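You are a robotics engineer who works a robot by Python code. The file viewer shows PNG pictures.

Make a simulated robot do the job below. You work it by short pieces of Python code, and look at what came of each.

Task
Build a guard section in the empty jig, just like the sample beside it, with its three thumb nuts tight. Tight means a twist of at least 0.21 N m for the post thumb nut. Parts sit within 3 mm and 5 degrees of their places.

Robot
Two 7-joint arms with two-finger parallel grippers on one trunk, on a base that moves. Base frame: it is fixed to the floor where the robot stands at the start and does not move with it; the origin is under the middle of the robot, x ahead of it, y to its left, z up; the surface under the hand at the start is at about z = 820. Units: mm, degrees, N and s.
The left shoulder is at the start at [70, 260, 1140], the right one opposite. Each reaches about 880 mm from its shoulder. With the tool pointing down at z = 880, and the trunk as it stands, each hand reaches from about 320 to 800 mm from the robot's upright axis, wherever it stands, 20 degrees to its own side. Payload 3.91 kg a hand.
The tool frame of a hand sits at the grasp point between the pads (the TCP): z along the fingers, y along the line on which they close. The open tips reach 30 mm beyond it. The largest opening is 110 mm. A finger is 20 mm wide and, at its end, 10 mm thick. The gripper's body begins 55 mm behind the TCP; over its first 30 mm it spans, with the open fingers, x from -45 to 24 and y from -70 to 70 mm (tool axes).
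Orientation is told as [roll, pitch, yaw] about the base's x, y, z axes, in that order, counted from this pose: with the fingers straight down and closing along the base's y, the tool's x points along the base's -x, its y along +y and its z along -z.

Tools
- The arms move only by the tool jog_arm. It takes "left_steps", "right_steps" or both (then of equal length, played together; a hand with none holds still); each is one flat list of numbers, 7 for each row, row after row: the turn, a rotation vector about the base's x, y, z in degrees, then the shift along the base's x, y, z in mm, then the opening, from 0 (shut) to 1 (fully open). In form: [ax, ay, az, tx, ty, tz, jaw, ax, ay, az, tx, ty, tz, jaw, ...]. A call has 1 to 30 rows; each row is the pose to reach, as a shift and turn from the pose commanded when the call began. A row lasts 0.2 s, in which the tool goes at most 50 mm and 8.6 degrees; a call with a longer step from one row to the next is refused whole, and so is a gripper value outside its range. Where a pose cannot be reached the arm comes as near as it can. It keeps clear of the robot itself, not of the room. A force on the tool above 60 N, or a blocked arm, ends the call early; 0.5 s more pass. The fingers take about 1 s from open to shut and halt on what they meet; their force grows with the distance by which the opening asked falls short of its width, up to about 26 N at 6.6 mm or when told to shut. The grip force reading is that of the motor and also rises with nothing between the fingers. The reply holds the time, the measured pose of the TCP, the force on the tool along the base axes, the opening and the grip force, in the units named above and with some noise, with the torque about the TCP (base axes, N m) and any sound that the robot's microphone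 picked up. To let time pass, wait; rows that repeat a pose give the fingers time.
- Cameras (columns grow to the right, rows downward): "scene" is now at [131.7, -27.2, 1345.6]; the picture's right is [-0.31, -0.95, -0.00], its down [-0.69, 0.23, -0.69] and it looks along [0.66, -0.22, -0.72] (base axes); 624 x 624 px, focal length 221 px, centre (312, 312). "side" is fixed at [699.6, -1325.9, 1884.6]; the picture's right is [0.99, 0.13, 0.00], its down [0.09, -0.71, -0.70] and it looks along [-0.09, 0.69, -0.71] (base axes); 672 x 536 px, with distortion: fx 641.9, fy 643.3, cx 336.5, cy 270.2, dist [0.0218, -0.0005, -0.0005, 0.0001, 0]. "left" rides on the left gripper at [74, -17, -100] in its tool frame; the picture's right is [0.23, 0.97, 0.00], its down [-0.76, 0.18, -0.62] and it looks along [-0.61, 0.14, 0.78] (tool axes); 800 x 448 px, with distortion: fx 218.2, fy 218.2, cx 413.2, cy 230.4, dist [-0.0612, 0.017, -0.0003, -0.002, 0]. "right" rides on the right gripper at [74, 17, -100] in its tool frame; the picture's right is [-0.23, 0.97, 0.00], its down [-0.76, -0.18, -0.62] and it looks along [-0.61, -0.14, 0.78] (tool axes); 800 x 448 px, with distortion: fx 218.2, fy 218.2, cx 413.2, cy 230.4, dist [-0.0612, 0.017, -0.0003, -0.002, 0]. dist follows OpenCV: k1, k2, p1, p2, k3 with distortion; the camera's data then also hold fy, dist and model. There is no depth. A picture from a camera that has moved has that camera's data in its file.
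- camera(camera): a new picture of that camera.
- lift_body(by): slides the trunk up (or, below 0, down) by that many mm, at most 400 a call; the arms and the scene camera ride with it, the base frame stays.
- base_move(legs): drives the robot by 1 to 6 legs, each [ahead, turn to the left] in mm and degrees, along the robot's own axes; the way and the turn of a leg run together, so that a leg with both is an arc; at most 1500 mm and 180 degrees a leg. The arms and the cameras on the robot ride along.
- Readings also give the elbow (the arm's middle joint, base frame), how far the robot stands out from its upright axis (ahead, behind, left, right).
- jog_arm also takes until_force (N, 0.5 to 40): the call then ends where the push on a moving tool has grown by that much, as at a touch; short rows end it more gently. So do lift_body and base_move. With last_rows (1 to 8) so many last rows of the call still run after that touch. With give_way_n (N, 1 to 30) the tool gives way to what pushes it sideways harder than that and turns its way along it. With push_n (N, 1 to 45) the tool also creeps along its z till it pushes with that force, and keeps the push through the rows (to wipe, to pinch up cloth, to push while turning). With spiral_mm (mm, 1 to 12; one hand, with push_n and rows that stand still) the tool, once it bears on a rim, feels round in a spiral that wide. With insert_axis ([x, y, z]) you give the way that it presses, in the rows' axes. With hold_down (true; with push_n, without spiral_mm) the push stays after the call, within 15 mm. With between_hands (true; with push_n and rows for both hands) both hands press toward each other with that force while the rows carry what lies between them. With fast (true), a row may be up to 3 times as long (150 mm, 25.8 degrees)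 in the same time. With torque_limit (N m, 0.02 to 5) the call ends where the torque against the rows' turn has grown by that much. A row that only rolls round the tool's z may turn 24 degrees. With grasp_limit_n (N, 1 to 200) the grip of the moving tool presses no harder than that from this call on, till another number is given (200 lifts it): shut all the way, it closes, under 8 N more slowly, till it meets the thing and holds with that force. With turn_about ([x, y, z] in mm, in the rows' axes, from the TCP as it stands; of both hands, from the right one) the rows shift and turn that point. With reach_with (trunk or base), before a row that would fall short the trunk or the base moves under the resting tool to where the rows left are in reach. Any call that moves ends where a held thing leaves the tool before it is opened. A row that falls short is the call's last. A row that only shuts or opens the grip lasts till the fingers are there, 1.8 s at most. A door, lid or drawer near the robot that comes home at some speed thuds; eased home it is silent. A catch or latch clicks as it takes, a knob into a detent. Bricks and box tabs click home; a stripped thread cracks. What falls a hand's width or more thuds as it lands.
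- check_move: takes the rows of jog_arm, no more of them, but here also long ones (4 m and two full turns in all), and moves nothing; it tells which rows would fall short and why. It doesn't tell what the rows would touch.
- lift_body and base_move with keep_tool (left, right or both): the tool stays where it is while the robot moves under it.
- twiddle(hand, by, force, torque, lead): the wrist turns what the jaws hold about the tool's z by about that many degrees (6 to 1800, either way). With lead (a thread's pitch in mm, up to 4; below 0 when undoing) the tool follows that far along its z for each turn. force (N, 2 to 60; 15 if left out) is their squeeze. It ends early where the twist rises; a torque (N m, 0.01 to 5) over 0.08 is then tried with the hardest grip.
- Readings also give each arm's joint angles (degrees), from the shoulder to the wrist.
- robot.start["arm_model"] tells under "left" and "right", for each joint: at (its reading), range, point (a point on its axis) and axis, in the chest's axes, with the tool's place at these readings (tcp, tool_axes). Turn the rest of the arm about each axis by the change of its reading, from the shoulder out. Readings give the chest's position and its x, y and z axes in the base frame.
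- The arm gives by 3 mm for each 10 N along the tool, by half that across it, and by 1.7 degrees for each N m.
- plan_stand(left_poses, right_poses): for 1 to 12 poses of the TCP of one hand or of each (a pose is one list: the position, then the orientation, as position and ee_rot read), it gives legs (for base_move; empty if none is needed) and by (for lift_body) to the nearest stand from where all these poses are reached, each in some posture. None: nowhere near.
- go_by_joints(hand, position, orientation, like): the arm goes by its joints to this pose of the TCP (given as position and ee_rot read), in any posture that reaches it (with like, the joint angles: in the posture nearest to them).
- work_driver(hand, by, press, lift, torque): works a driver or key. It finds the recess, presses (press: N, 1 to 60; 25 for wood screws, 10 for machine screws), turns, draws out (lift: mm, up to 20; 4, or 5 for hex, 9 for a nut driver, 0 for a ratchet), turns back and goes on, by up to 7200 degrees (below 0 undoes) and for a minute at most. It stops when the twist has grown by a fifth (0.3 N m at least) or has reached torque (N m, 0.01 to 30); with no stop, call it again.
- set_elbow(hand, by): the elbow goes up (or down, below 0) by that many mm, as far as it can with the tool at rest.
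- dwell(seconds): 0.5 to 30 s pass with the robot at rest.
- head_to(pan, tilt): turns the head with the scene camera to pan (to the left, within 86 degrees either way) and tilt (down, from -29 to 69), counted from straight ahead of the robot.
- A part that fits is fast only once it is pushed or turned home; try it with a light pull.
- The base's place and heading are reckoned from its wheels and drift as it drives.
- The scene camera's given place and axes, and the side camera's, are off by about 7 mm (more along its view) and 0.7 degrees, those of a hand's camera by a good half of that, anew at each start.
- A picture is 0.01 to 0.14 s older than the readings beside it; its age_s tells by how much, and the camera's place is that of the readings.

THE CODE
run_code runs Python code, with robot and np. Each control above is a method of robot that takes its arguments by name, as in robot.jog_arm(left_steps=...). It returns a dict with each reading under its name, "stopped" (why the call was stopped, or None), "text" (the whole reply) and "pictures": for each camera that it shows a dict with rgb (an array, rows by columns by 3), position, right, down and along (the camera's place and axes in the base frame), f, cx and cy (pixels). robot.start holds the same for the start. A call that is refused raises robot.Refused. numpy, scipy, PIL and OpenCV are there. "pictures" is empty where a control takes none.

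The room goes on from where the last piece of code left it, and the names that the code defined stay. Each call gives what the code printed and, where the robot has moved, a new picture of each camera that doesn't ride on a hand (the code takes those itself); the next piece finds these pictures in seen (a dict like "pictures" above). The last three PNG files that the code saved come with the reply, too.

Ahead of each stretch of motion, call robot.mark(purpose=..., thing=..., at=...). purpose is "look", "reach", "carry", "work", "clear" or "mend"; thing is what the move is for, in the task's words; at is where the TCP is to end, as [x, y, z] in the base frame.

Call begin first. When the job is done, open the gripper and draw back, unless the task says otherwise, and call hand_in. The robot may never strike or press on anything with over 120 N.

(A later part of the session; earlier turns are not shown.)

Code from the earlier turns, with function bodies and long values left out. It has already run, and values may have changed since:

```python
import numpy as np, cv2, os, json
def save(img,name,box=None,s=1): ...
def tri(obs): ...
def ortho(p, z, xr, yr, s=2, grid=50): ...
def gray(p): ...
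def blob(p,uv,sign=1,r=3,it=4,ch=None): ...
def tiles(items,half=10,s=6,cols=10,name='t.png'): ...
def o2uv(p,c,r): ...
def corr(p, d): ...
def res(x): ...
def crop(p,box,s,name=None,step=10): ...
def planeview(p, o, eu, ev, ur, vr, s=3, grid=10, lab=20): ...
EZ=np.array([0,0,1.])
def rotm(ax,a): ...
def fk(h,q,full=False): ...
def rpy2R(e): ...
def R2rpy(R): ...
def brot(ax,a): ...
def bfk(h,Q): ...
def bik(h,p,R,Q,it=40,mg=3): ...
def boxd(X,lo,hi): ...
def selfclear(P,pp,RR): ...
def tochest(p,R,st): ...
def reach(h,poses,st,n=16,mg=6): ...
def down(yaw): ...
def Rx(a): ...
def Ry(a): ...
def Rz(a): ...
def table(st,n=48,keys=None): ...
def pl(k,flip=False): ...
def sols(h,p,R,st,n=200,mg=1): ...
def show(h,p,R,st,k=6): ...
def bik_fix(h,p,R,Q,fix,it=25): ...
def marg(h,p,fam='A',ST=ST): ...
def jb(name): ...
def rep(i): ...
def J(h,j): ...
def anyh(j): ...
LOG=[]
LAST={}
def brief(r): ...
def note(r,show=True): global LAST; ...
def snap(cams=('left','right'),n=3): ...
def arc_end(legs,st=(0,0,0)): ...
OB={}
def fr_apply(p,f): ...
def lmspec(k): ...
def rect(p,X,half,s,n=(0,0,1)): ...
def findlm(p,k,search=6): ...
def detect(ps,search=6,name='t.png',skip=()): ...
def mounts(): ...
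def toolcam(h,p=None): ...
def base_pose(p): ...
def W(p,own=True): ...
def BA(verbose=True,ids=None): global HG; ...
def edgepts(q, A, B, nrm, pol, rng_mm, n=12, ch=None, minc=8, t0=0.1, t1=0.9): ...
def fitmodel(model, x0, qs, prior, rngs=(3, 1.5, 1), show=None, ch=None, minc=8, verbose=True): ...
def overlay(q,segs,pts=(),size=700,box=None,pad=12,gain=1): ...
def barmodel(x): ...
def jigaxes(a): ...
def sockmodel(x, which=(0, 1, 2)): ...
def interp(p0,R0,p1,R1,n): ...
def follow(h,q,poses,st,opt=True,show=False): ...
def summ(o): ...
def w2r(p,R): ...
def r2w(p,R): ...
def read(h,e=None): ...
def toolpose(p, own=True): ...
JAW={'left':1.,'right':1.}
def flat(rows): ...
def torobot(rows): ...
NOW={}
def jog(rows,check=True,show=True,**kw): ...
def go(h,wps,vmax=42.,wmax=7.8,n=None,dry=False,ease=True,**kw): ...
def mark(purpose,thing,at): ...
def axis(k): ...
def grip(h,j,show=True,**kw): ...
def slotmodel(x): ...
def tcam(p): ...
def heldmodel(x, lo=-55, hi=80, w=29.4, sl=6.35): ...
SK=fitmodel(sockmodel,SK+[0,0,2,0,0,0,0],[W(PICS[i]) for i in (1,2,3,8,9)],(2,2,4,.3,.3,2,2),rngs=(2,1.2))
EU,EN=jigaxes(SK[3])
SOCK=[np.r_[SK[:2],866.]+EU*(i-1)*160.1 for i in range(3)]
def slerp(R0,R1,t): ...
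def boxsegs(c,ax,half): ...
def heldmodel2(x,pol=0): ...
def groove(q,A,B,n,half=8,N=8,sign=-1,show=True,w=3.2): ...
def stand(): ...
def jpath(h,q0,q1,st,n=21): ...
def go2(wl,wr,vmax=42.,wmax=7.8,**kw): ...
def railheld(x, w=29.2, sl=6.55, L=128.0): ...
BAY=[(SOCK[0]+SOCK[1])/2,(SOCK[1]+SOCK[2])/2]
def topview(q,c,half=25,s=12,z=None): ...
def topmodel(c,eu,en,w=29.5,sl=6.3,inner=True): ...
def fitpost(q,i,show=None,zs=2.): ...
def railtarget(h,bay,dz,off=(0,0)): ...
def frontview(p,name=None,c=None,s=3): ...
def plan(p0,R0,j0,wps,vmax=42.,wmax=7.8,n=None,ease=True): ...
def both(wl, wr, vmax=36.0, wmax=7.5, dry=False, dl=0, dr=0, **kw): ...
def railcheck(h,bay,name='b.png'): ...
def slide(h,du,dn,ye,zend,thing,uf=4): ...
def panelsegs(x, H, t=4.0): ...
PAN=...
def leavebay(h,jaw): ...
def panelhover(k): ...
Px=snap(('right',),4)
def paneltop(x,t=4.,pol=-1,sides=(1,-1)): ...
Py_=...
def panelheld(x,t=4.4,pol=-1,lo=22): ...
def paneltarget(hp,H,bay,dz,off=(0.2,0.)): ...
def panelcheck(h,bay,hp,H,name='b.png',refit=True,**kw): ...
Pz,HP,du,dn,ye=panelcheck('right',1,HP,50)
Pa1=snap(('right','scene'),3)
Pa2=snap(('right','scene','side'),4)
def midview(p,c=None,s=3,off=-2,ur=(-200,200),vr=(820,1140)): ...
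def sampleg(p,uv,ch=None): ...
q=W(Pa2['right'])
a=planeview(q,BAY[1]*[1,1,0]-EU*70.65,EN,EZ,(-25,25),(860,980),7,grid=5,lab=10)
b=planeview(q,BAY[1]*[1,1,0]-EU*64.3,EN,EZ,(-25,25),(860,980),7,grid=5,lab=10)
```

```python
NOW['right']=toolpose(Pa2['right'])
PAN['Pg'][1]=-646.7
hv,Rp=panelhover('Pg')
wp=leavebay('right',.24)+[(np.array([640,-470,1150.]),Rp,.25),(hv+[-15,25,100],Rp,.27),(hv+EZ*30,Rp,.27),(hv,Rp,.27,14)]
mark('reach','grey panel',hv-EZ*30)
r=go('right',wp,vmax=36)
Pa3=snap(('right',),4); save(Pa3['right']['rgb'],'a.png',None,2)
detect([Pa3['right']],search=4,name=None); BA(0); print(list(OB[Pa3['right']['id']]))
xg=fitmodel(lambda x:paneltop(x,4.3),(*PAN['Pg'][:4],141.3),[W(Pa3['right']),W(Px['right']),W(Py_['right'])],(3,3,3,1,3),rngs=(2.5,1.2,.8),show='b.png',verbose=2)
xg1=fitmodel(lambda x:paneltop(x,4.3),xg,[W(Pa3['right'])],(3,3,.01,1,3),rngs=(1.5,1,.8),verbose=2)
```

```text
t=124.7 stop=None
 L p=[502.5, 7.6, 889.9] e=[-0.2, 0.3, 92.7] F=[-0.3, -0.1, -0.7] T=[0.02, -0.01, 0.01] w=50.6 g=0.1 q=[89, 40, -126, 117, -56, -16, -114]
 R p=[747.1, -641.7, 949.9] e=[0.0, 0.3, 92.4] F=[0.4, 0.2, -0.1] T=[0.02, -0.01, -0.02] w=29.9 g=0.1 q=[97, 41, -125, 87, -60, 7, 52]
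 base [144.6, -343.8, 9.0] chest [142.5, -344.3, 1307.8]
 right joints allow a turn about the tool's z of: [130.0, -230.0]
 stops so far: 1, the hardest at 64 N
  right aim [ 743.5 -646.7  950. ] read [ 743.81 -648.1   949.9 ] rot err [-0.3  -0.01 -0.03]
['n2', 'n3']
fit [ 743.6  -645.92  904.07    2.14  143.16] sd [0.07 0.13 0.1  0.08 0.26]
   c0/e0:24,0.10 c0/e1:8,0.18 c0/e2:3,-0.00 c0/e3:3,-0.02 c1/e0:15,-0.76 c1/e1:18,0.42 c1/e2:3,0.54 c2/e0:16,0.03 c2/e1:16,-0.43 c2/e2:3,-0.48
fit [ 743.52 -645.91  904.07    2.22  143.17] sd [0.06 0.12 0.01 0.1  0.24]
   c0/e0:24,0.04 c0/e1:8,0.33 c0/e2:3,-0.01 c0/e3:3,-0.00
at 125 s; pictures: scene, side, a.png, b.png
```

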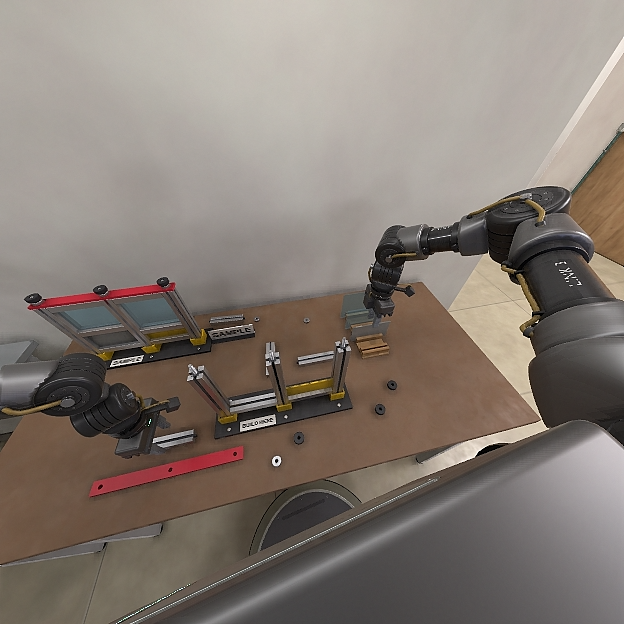

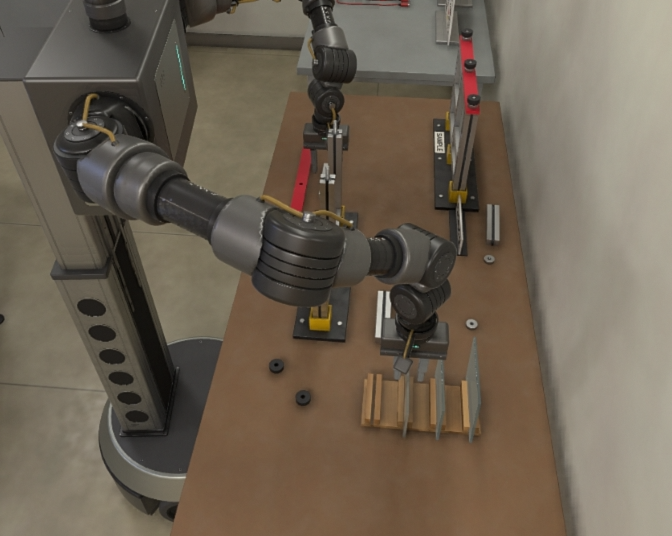

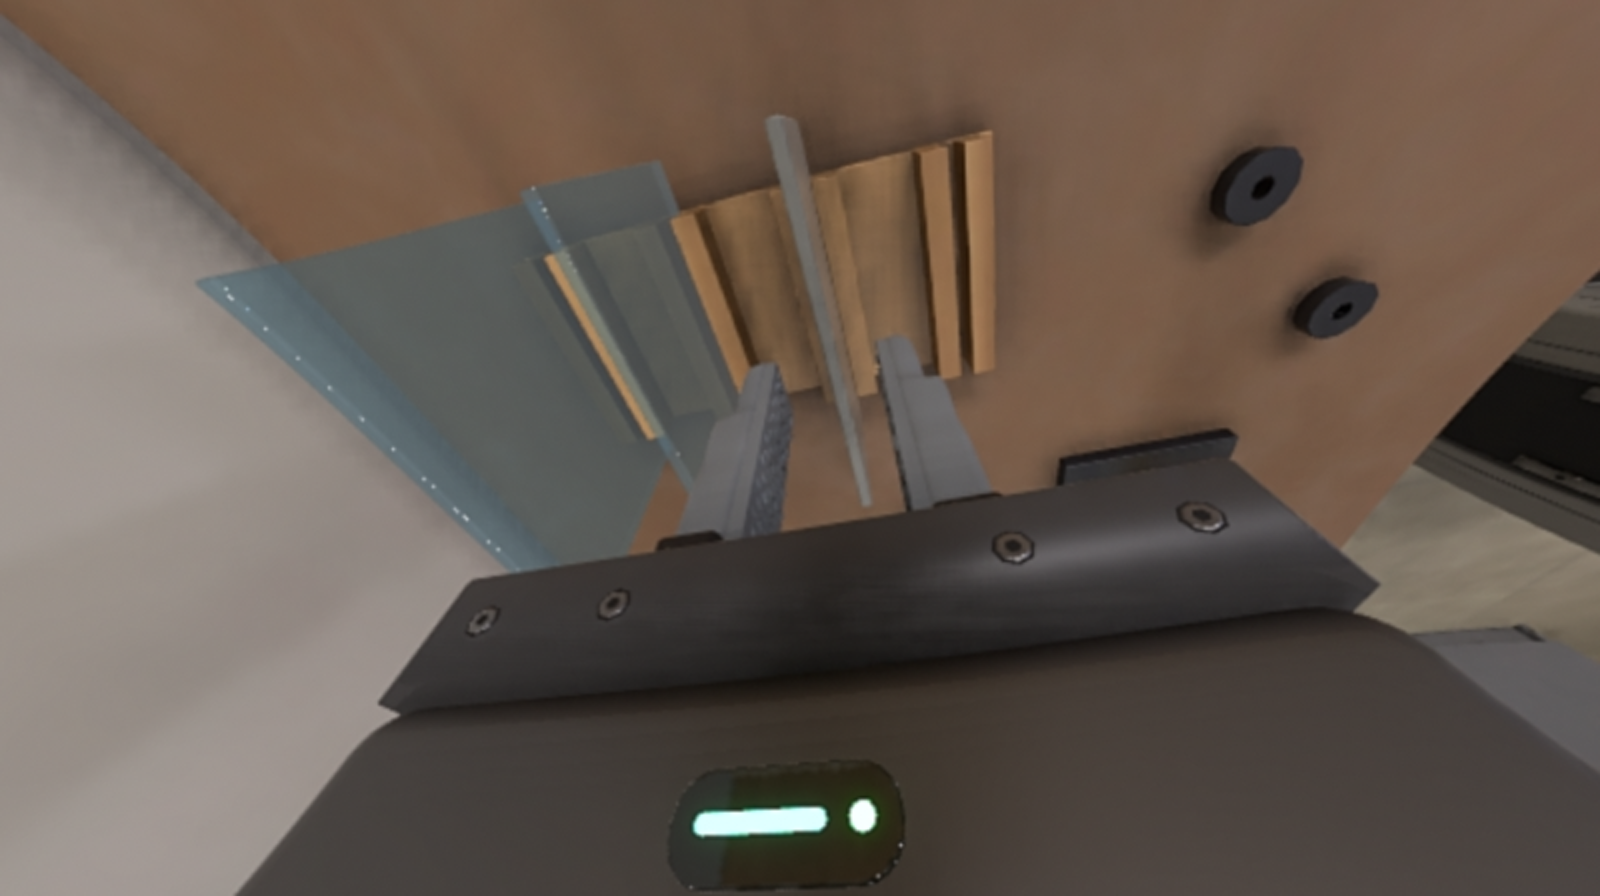

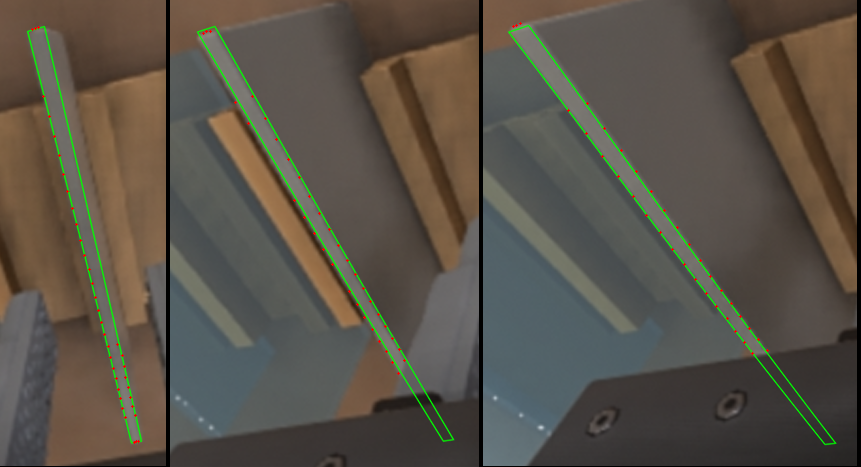

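```python
BLUE=(-1.,0.,1.)
xg1=fitmodel(lambda x:paneltop(x,4.3,sides=(1,)),np.r_[xg[:4],141.3],[W(Pa3['right'])],(3,3,5,1,.01),rngs=(2.5,1,.8),verbose=2)
NOW['right']=toolpose(Pa3['right'])
g=np.r_[xg1[:2],xg1[2]+13]; Rp=down(90+xg1[3])
mark('reach','grey panel',g)
r=go('right',[(g,Rp,.22)],vmax=10,until_force=5,show=False); print(r['stopped'])
if not r['stopped']:
    r=grip('right',0)
    Pa4=snap(('right',),4)
    HP=fitmodel(lambda x:panelheld(x,4.3),(70.6,0,13,0,0),[tcam(Pa4['right'])],(3,1,.1,.3,.05),rngs=(2,1,.8),verbose=2,show='b.png')
    p0,R0=NOW['right']; p1,R1=paneltarget(HP,80,0,5)
    wp=[(p0+EZ*28,R0,0,12),(p0+[-8,15,150],R0,0),(np.array([665,-500,1210.]),R1,0),(p1+[20,-40,46],R1,0),(p1+EZ*28,R1,0,20),(p1,R1,0,9)]
    rows=go('right',wp,vmax=36,dry=True)
    for rw in rows: print((p0+rw[3:6]).round(),end=' ')
```

```text
fit [ 743.3  -646.78  905.91    2.33  141.3 ] sd [0.06 0.07 0.23 0.1  0.01]
   c0/e0:24,0.01 c0/e1:3,-0.01 c0/e2:3,0.00
None
t=127.7 stop=None
 L p=[502.4, 7.5, 889.9] e=[-0.2, 0.3, 92.7] F=[0.7, 0.4, 0.0] T=[0.01, 0.01, -0.01] w=50.6 g=0.0 q=[89, 40, -126, 117, -56, -16, -114]
 R p=[745.3, -640.2, 918.7] e=[0.1, -0.1, 92.4] F=[0.2, -0.4, -0.9] T=[-0.01, -0.03, 0.01] w=3.9 g=26.2 q=[93, 41, -125, 84, -58, 6, 51]
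 base [144.6, -343.8, 9.0] chest [142.3, -344.4, 1307.8]
 left_mean force: [0.2, 0.04, -0.11]
 right_mean force: [-0.55, -0.06, 0.16]
 right joints allow a turn about the tool's z of: [130.0, -230.0]
 stops so far: 1, the hardest at 64 N
  right aim [ 743.3  -646.78  918.91] read [ 741.99 -646.59  918.7 ] rot err [ 0.1   0.1  -0.16]
fit [71.06 -0.05 13.    0.09 -0.  ] sd [0.05 0.14 0.1  0.18 0.05]
   c0/e1:18,-0.00 c0/e2:4,0.00
27 rows every row is in reach
[ 743. -647.  928.] [ 743. -647.  940.] [ 743. -647.  953.] [ 743. -646.  975.] [ 741. -643. 1007.] [ 738. -637. 1041.] [ 734. -630. 1075.] [ 727. -617. 1106.] [ 717. -599. 1134.] [ 706. -578. 1159.] [ 693. -554. 1181.] [ 679. -528. 1199.] [ 664. -499. 1210.] [ 650. -468. 1215.] [ 636. -436. 1220.] [ 623. -404. 1223.] [ 610. -372. 1226.] [ 596. -340. 1228.] [ 583. -309. 1229.] [ 571. -284. 1230.] [ 563. -265. 1229.] [ 554. -249. 1224.] [ 547. -235. 1215.] [ 547. -233. 1206.] [ 547. -233. 1197.] [ 547. -233. 1189.] [ 547. -233. 1184.]
at 128 s; pictures: scene, side, b.png
```

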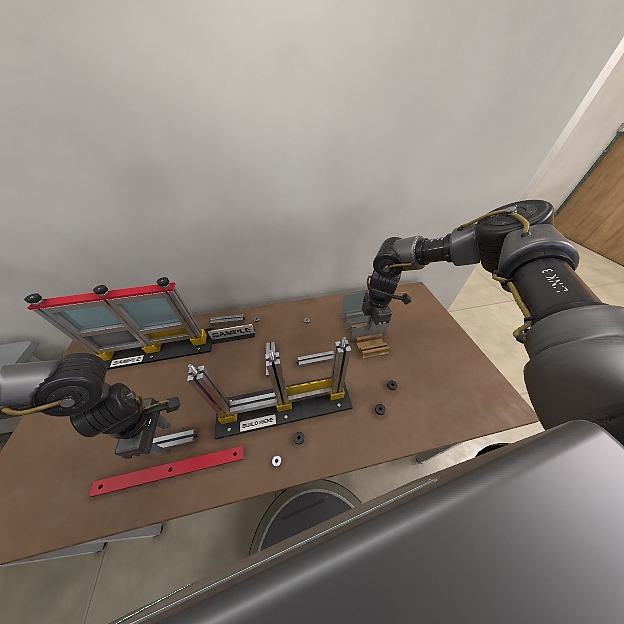

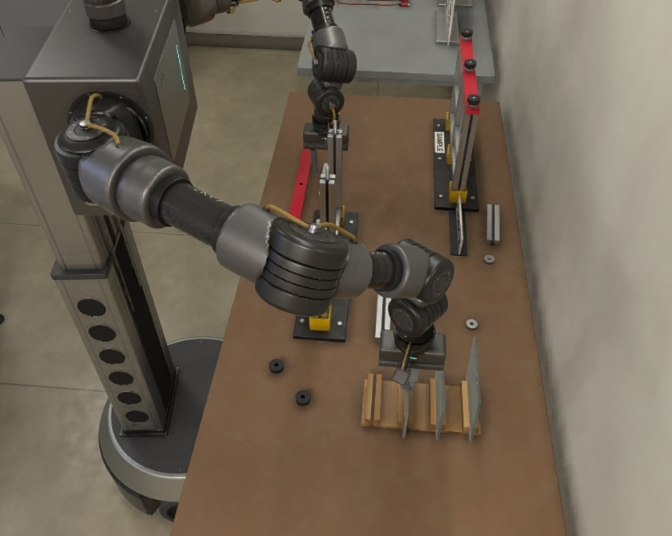

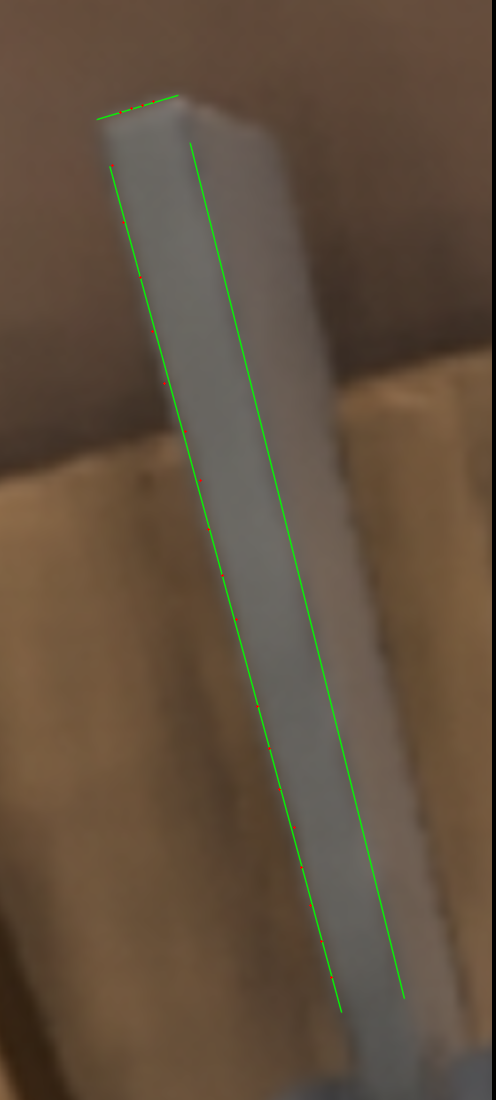

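```python
mark('carry','grey panel',p1)
r=go('right',wp,vmax=36)
Pa5,HP,du,dn,ye=panelcheck('right',0,HP,80,refit=False); save(Pa5['rgb'],'a.png',None,2)
```

```text
t=133.5 stop=None
 L p=[502.2, 7.9, 890.0] e=[-0.2, 0.3, 92.8] F=[-0.3, -0.3, -0.3] T=[0.01, -0.02, 0.0] w=50.6 g=0.0 q=[89, 40, -126, 117, -56, -16, -114]
 R p=[547.4, -227.6, 1183.1] e=[0.1, -0.1, 92.4] F=[0.5, 0.0, -1.1] T=[-0.01, 0.0, -0.01] w=3.9 g=26.2 q=[125, -7, -105, 101, -64, 30, 117]
 base [144.6, -343.8, 9.0] chest [143.3, -343.1, 1308.7]
 right joints allow a turn about the tool's z of: [60.0, -220.0]
 stops so far: 1, the hardest at 64 N
  right aim [ 546.57 -233.48 1183.6 ] read [ 545.76 -233.19 1183.1 ] rot err [ 0.1   0.1  -0.17]
['h2', 'h3', 'j1n', 'j2n', 'n1', 's2', 's3', 'w1', 'w3'] [-0.06  0.11 -0.02  0.05  0.08 -0.07]
fit [  -0.34    0.23 1085.05    0.09] sd [0.07 0.09 0.57 0.18]
panel foot against the near post: EU -0.09 EN -0.90, yaw -0.06 pitch -0.17 lean 0.09, clear above 5.4
at 134 s; pictures: scene, side, b.png, a.png
```

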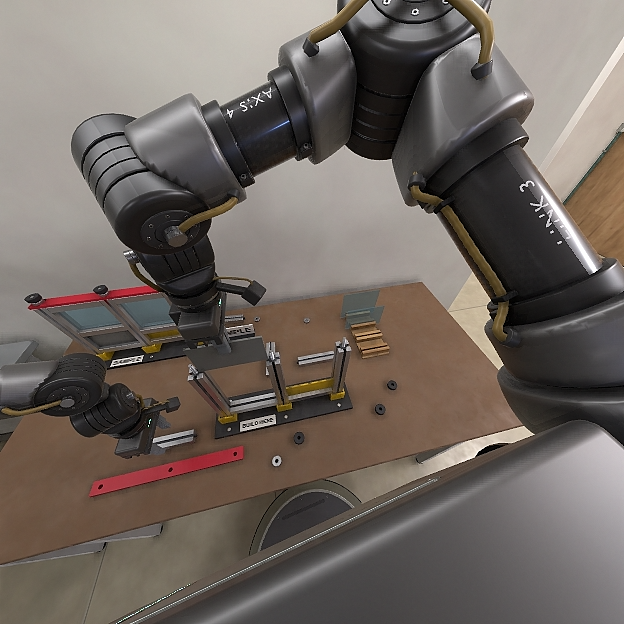

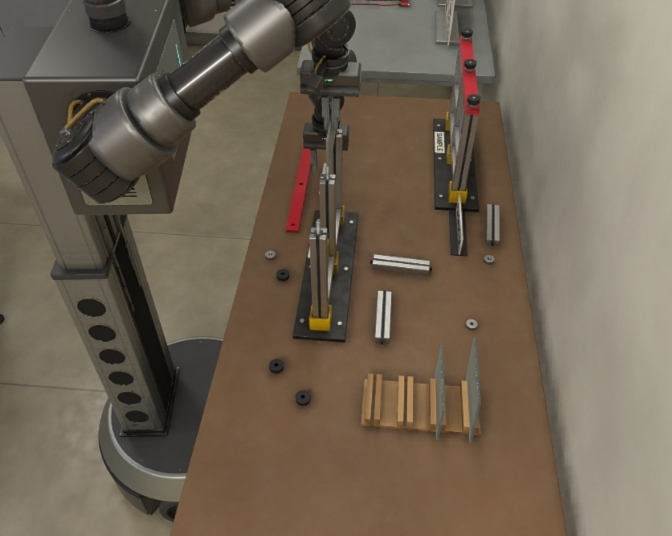

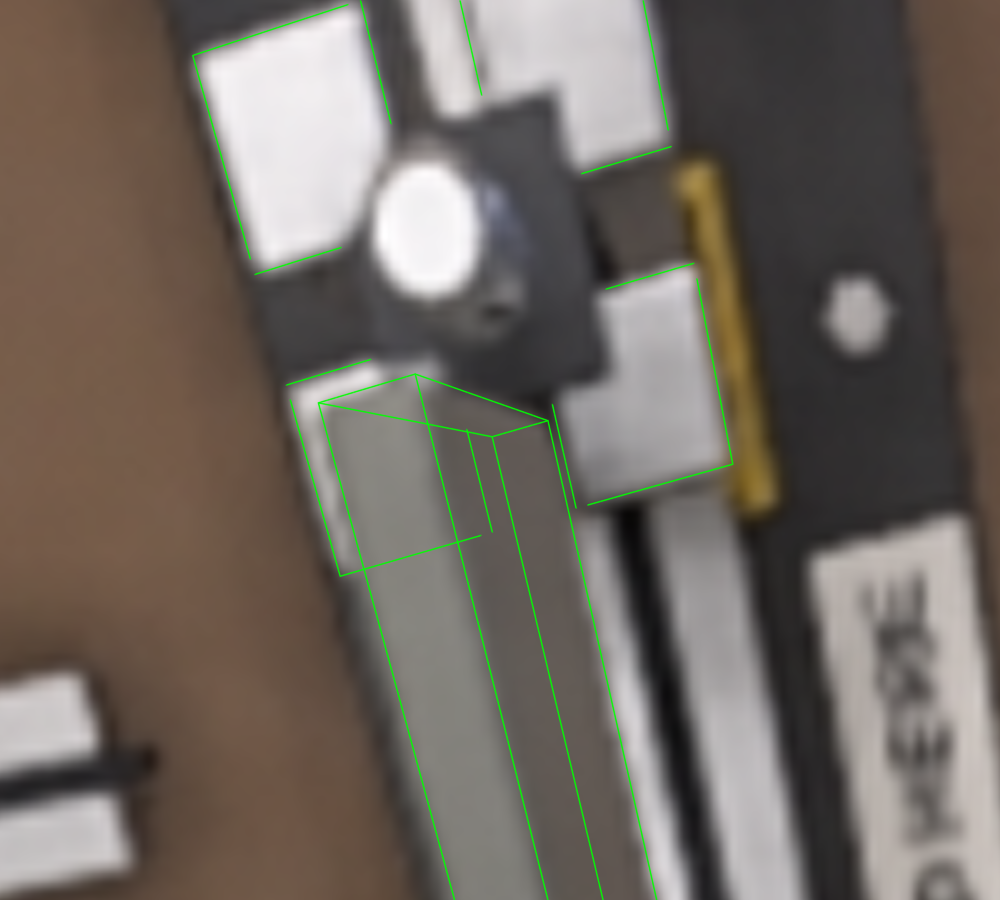

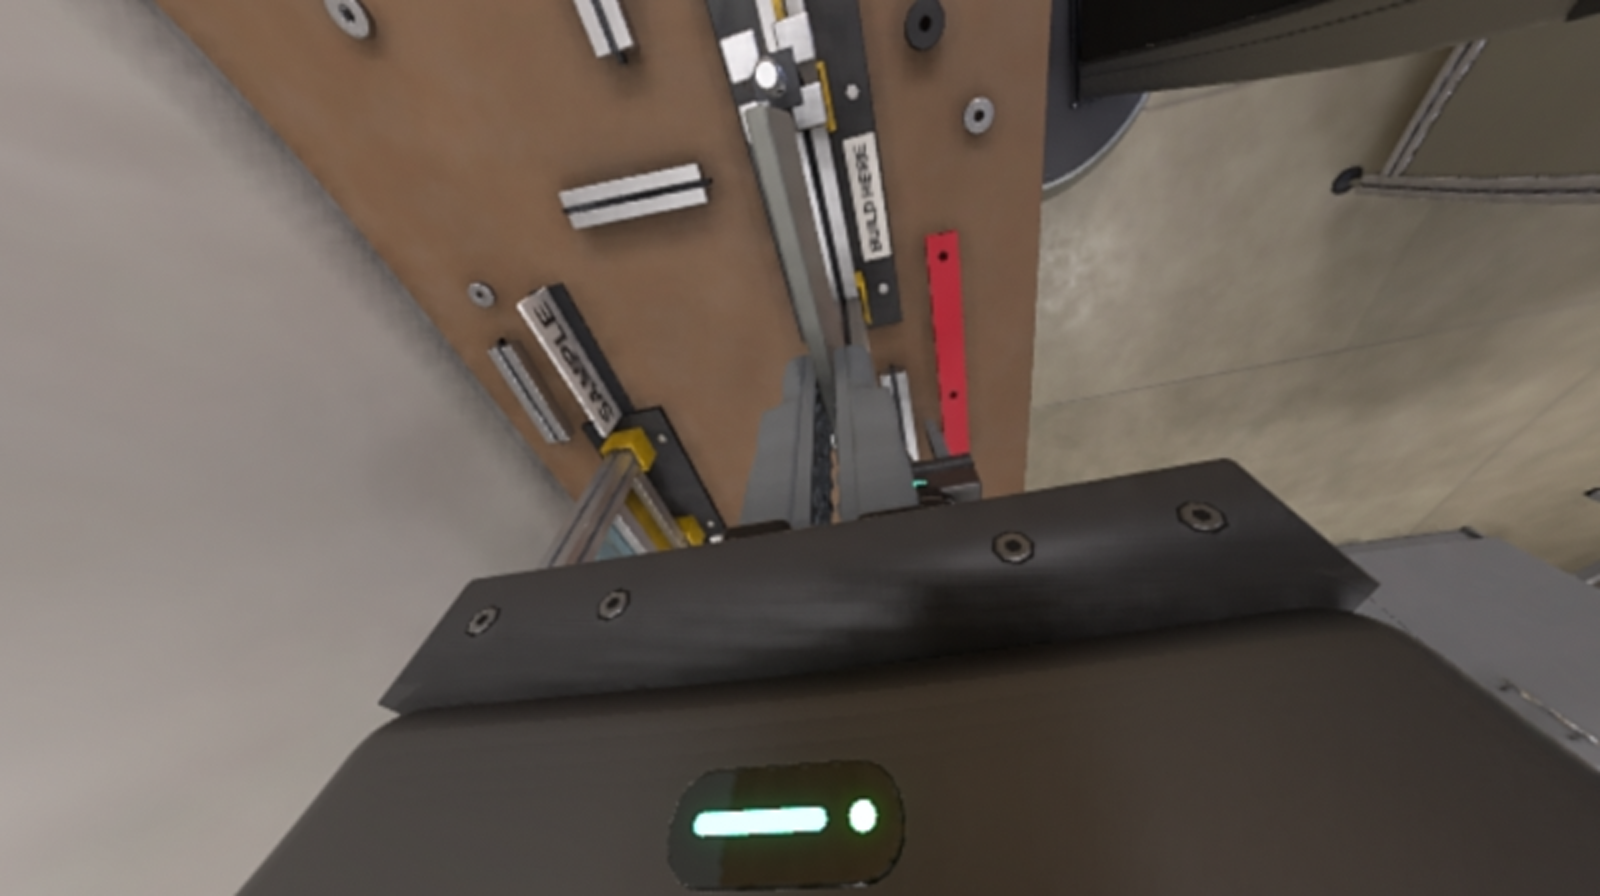

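```python
r=slide('right',-.1,-.85,0,1031.,'grey panel',uf=3)
if not r['stopped']:
    mark('clear','grey panel',NOW['right'][0]); r=grip('right',.24,show=False); print(r.get('heard'))
Pa6=snap(('right','scene'),4); save(Pa6['right']['rgb'],'a.png',None,2)
detect([Pa6['right'],Pa6['scene']],search=4,name=None); BA(0)
def endview(P_,bay,vr,us=(70.65,64.3),s=7):
    q=W(P_); return np.clip(np.hstack([planeview(q,BAY[bay]*[1,1,0]-EU*u,EN,EZ,(-25,25),vr,s,grid=5,lab=10) for u in us])*1.4,0,255).astype(np.uint8)
save(endview(Pa6['right'],0,(860,1000),s=6),'b.png'); save(midview(Pa6['scene'],ur=(-180,180),vr=(850,1000),s=4),'c.png')
```

```text
t=140.1 stop=None
 L p=[502.3, 7.9, 890.0] e=[-0.1, 0.3, 92.7] F=[0.2, 0.1, 0.5] T=[0.01, -0.03, -0.01] w=50.6 g=0.1 q=[89, 40, -126, 117, -56, -16, -114]
 R p=[548.6, -225.7, 1030.8] e=[0.1, -0.1, 92.4] F=[0.4, -0.9, -1.0] T=[-0.05, -0.01, -0.02] w=3.9 g=26.3 q=[108, -11, -115, 100, -59, 12, 118]
 base [144.6, -343.8, 9.0] chest [143.3, -343.1, 1308.3]
 right joints allow a turn about the tool's z of: [60.0, -160.0]
 stops so far: 1, the hardest at 64 N
  right aim [ 546.95 -233.21 1031.  ] read [ 546.94 -231.28 1030.8 ] rot err [-0.07  0.01 -0.1 ]
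None
at 141 s; pictures: scene, side, a.png, b.png, c.png
```

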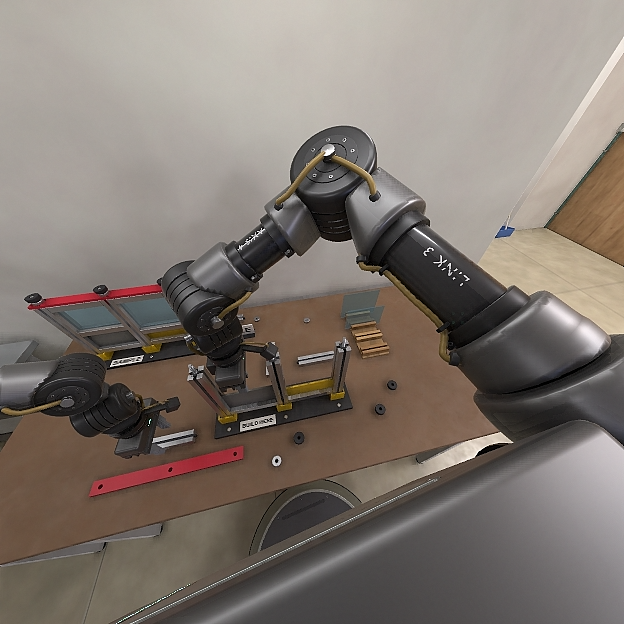

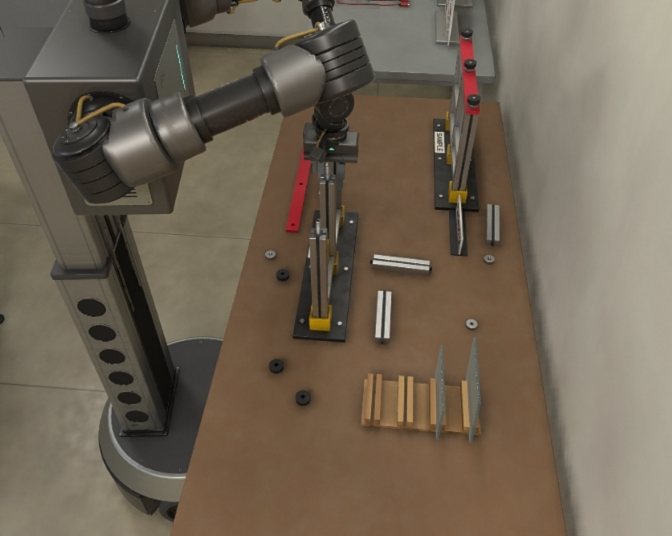

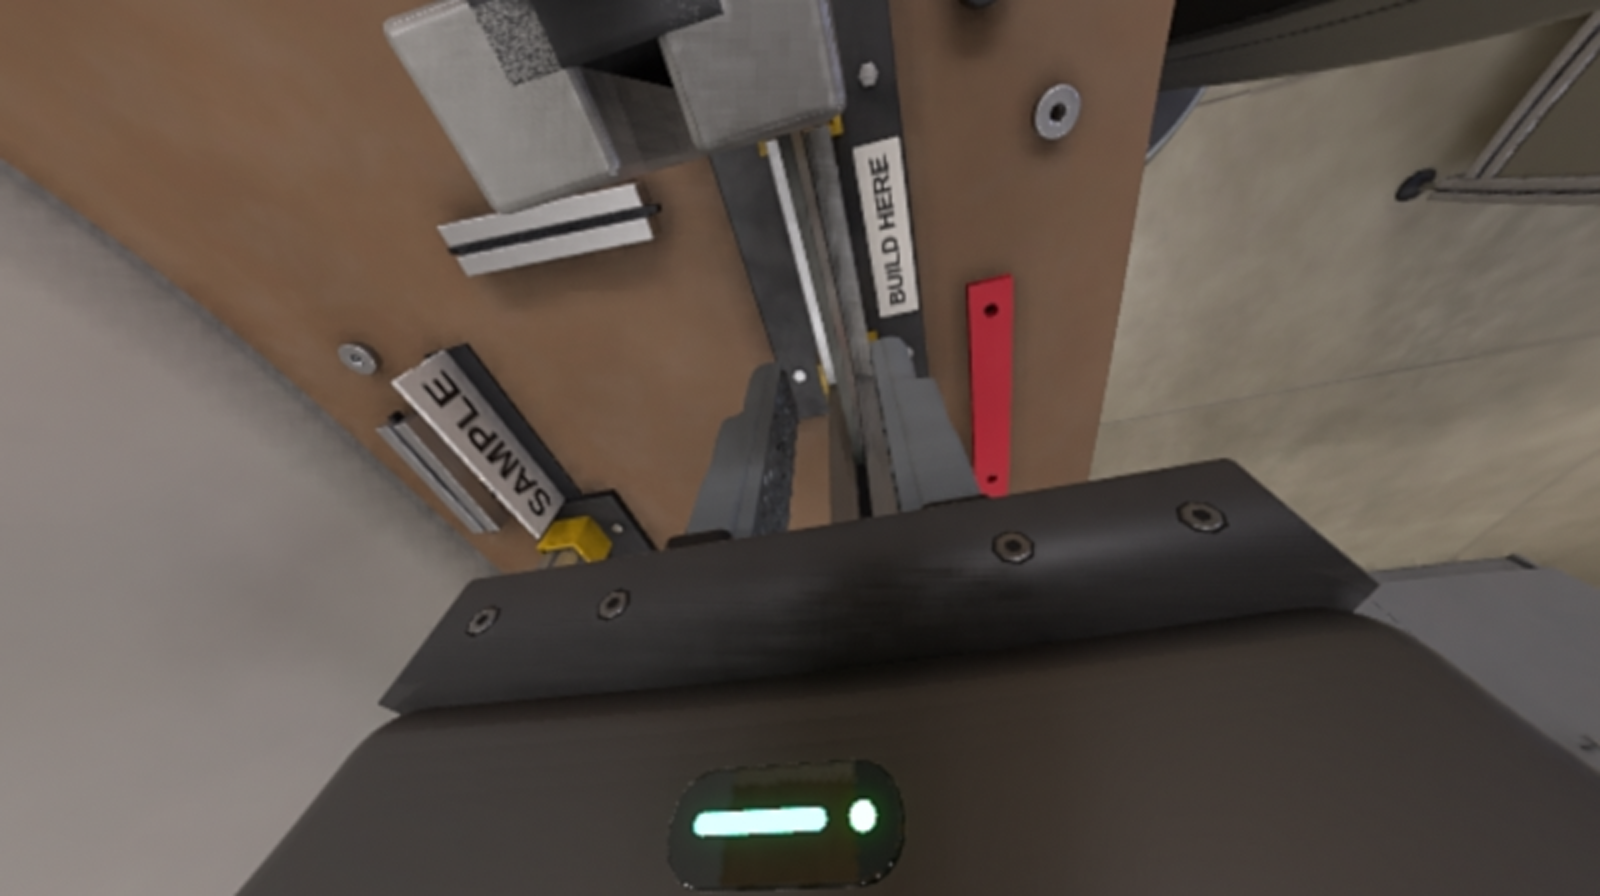

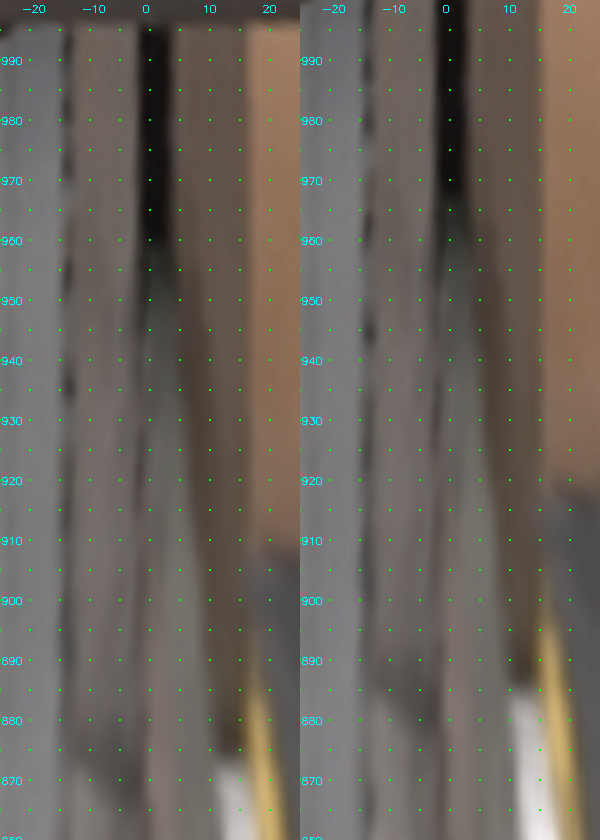

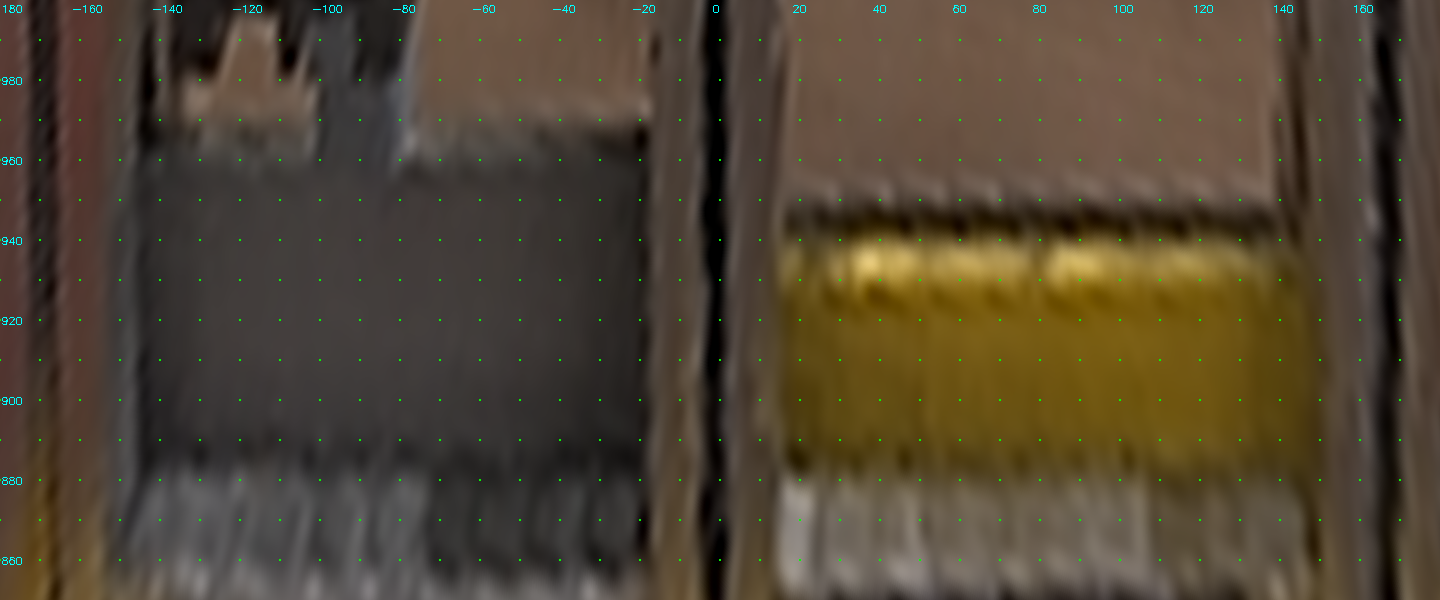

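```python
import inspect
Pb0=snap(('left','right','scene','side'),3)
save(np.vstack([Pb0['left']['rgb'],Pb0['right']['rgb']]),'a.png')
save(Pb0['scene']['rgb'],'b.png'); save(Pb0['side']['rgb'],'c.png')
print(LAST['text'])
print(NOW,JAW)
```

```text
clock: 141.0
left_position: [502.2, 7.9, 890.0]
left_ee_rot: [-0.2, 0.3, 92.7]
left_contact_force: [-0.4, -0.4, 0.0]
left_mean force: [-0.02, 0.38, 0.22]
left_torque: [0.0, 0.0, 0.01]
left_width: 50.6
left_grip_force: 0.2
left_joint angles: [89.2, 40.5, -126.1, 116.9, -56.5, -16.3, -114.5]
left_elbow: [436.7, 195.3, 1283.7]
right_position: [547.8, -227.7, 1031.2]
right_ee_rot: [0.1, -0.1, 92.4]
right_contact_force: [-0.4, 0.0, -0.7]
right_mean force: [0.16, -0.2, -0.53]
right_torque: [0.02, 0.02, 0.0]
right_width: 26.1
right_grip_force: 0.0
right_joint angles: [107.9, -11.1, -115.2, 100.4, -58.7, 12.4, 117.5]
right_elbow: [583.9, -435.0, 1406.1]
right joints allow a turn about the tool's z of: [60.0, -160.0]
trunk travel left (down, up): [-817.0, 123.0]
robot x, y, heading: [144.6, -343.8, 9.0]
stands out: [494.0, 284.0, 566.0, 327.0]
chest position: [143.2, -343.0, 1308.3]
chest axes: [[0.9879, 0.1553, -0.0002], [-0.1553, 0.9879, -0.0002], [0.0001, 0.0002, 1.0]]
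head pan, tilt: [-18.2, 46.3]
stops so far: 1, the hardest at 64 N
{'left': (array([501.3,   3.6, 890. ]), array([[ 0.05, -1.  , -0.  ],
       [-1.  , -0.05, -0.  ],
       [-0.  , -0.  , -1.  ]])), 'right': (array([ 546.95, -233.21, 1031.  ]), array([[ 0.04, -1.  , -0.  ],
       [-1.  , -0.04,  0.  ],
       [-0.  ,  0.  , -1.  ]]))} {'left': 0.46, 'right': 0.24}
at 141 s; pictures: a.png, b.png, c.png
```

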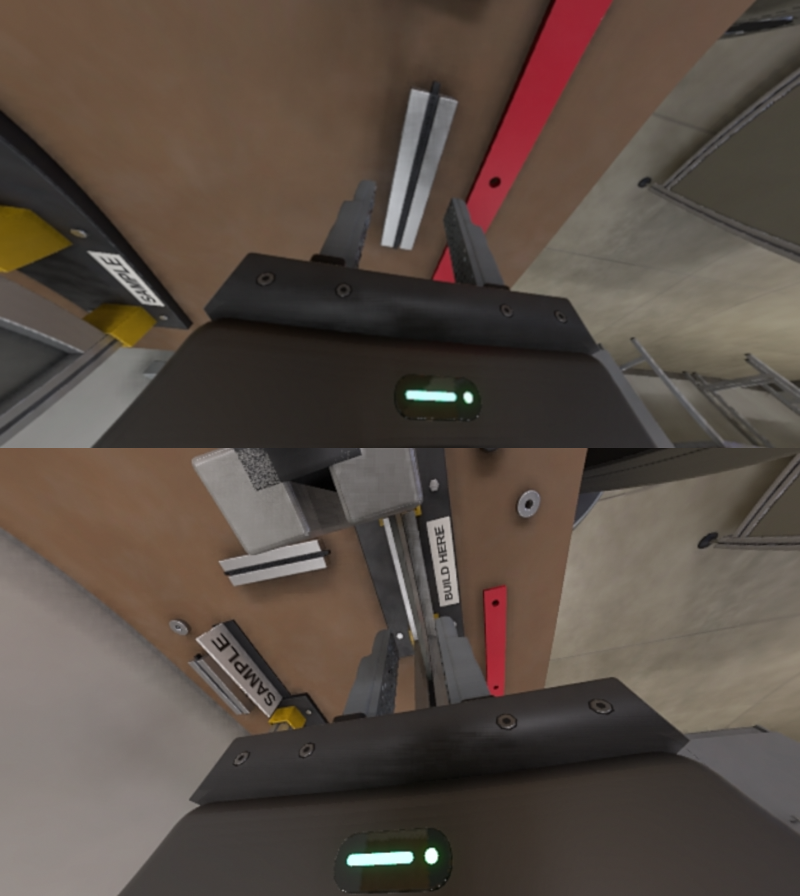

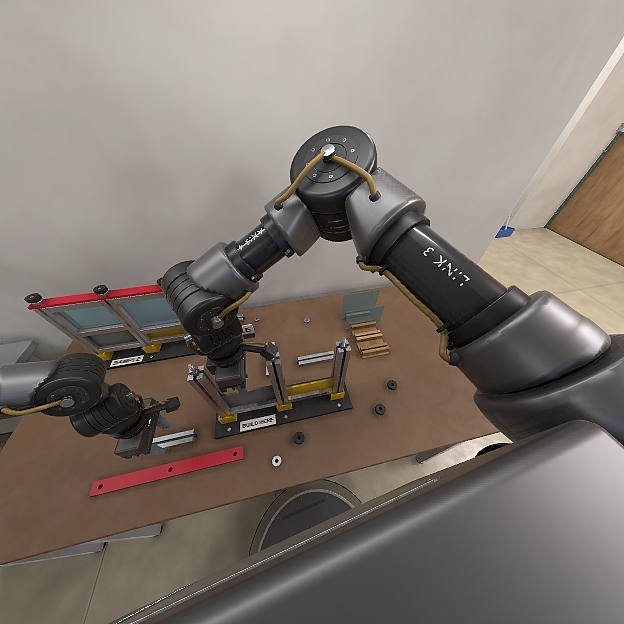

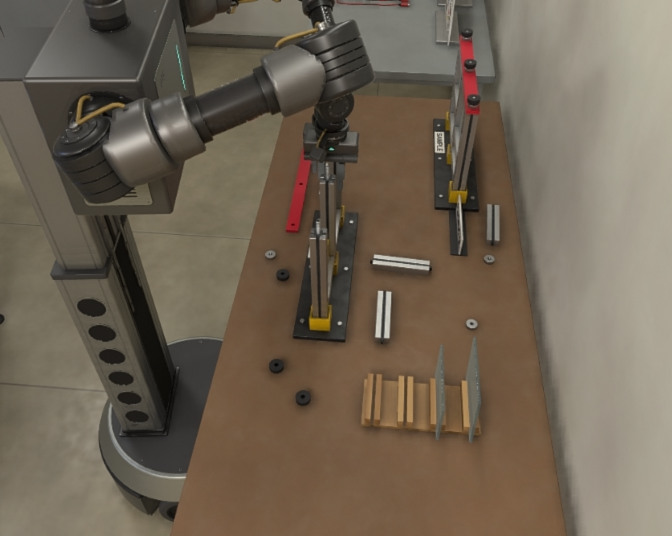

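```python
detect([Pb0['left'],Pb0['right']],search=5,name=None); BA(0)
print({c:list(OB[Pb0[c]['id']]) for c in ('left','right')})
q=W(Pb0['left'])
x=fitmodel(slotmodel,[501.3,3.6,837.8,92.6,128,29.5,6.5],[q],(3,3,.01,2,2,1,1),show='a.png')
print(toolpose(Pb0['left']),toolpose(Pb0['right']))
```

```text
(h, q, poses, st, opt=True, show=False)
{'left': ['h2', 's1', 's2'], 'right': ['h2', 'h3', 'j1f', 'j1n', 'j2n', 's3', 'w1', 'w3']}
fit [500.74   3.51 837.8   92.66 128.74  29.4    6.47] sd [0.03 0.12 0.01 0.06 0.24 0.1  0.09]
(array([500.45,   3.44, 889.89]), array([[ 0.04, -1.  ,  0.  ],
       [-1.  , -0.04, -0.  ],
       [ 0.  , -0.  , -1.  ]])) (array([ 546.74, -232.78, 1030.71]), array([[ 0.04, -1.  , -0.  ],
       [-1.  , -0.04,  0.  ],
       [-0.  ,  0.  , -1.  ]]))
at 141 s; pictures: a.png
```

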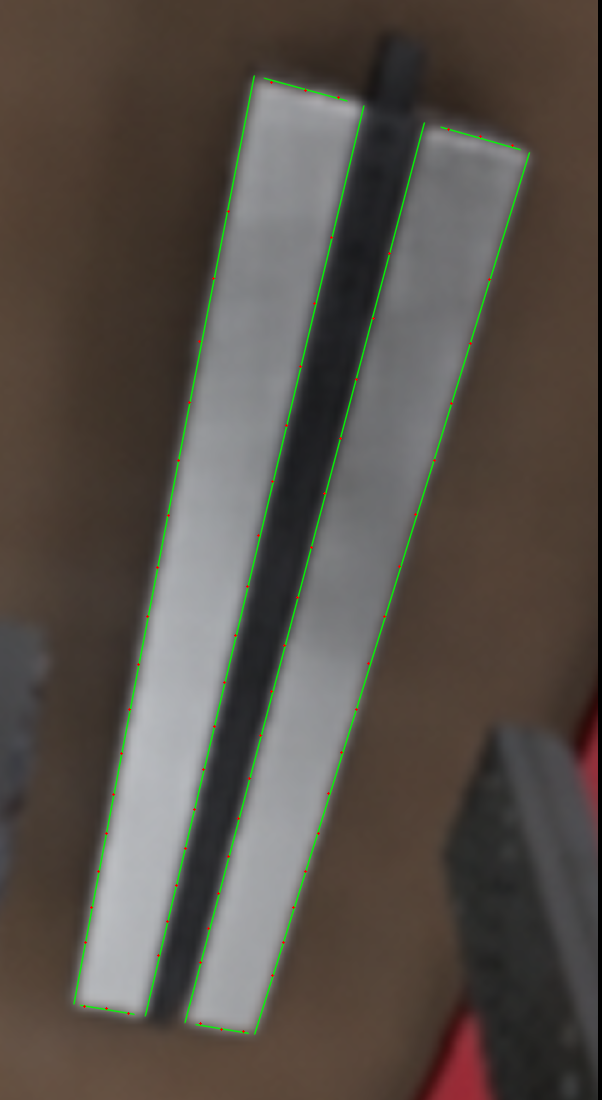

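```python
st=stand(); print(st)
def links(h,q,st):
    pp,RR,P,A=fk(h,np.array(q,float),True)
    c,s=np.cos(np.radians(st[2])),np.sin(np.radians(st[2])); Rc=np.array([[c,-s,0],[s,c,0],[0,0,1]]); o=np.array([st[0],st[1],st[3]])
    return np.vstack([P,pp])@Rc.T+o, A@Rc.T
print(links('right',LOG[-1]['right_joint angles'],st))
```

```text
(np.float64(141.17207115341893), np.float64(-346.9658352081874), np.float64(8.717948707991836), np.float64(1308.3))
(array([[ 238.59, -521.72, 1308.4 ],
       [ 249.57, -593.28, 1308.42],
       [ 351.08, -555.63, 1342.7 ],
       [ 582.62, -440.72, 1408.37],
       [ 532.92, -240.4 , 1297.68],
       [ 547.23, -232.03, 1221.94],
       [ 547.21, -231.97, 1166.94],
       [ 546.9 , -231.79, 1031.94]]), array([[ 0.15, -0.99,  0.  ],
       [ 0.3 ,  0.05, -0.95],
       [ 0.89,  0.33,  0.3 ],
       [-0.42,  0.36,  0.84],
       [ 0.85,  0.48,  0.21],
       [-0.5 ,  0.87,  0.  ],
       [-0.  ,  0.  , -1.  ]]))
at 141 s; pictures: none, as the robot has not moved
```

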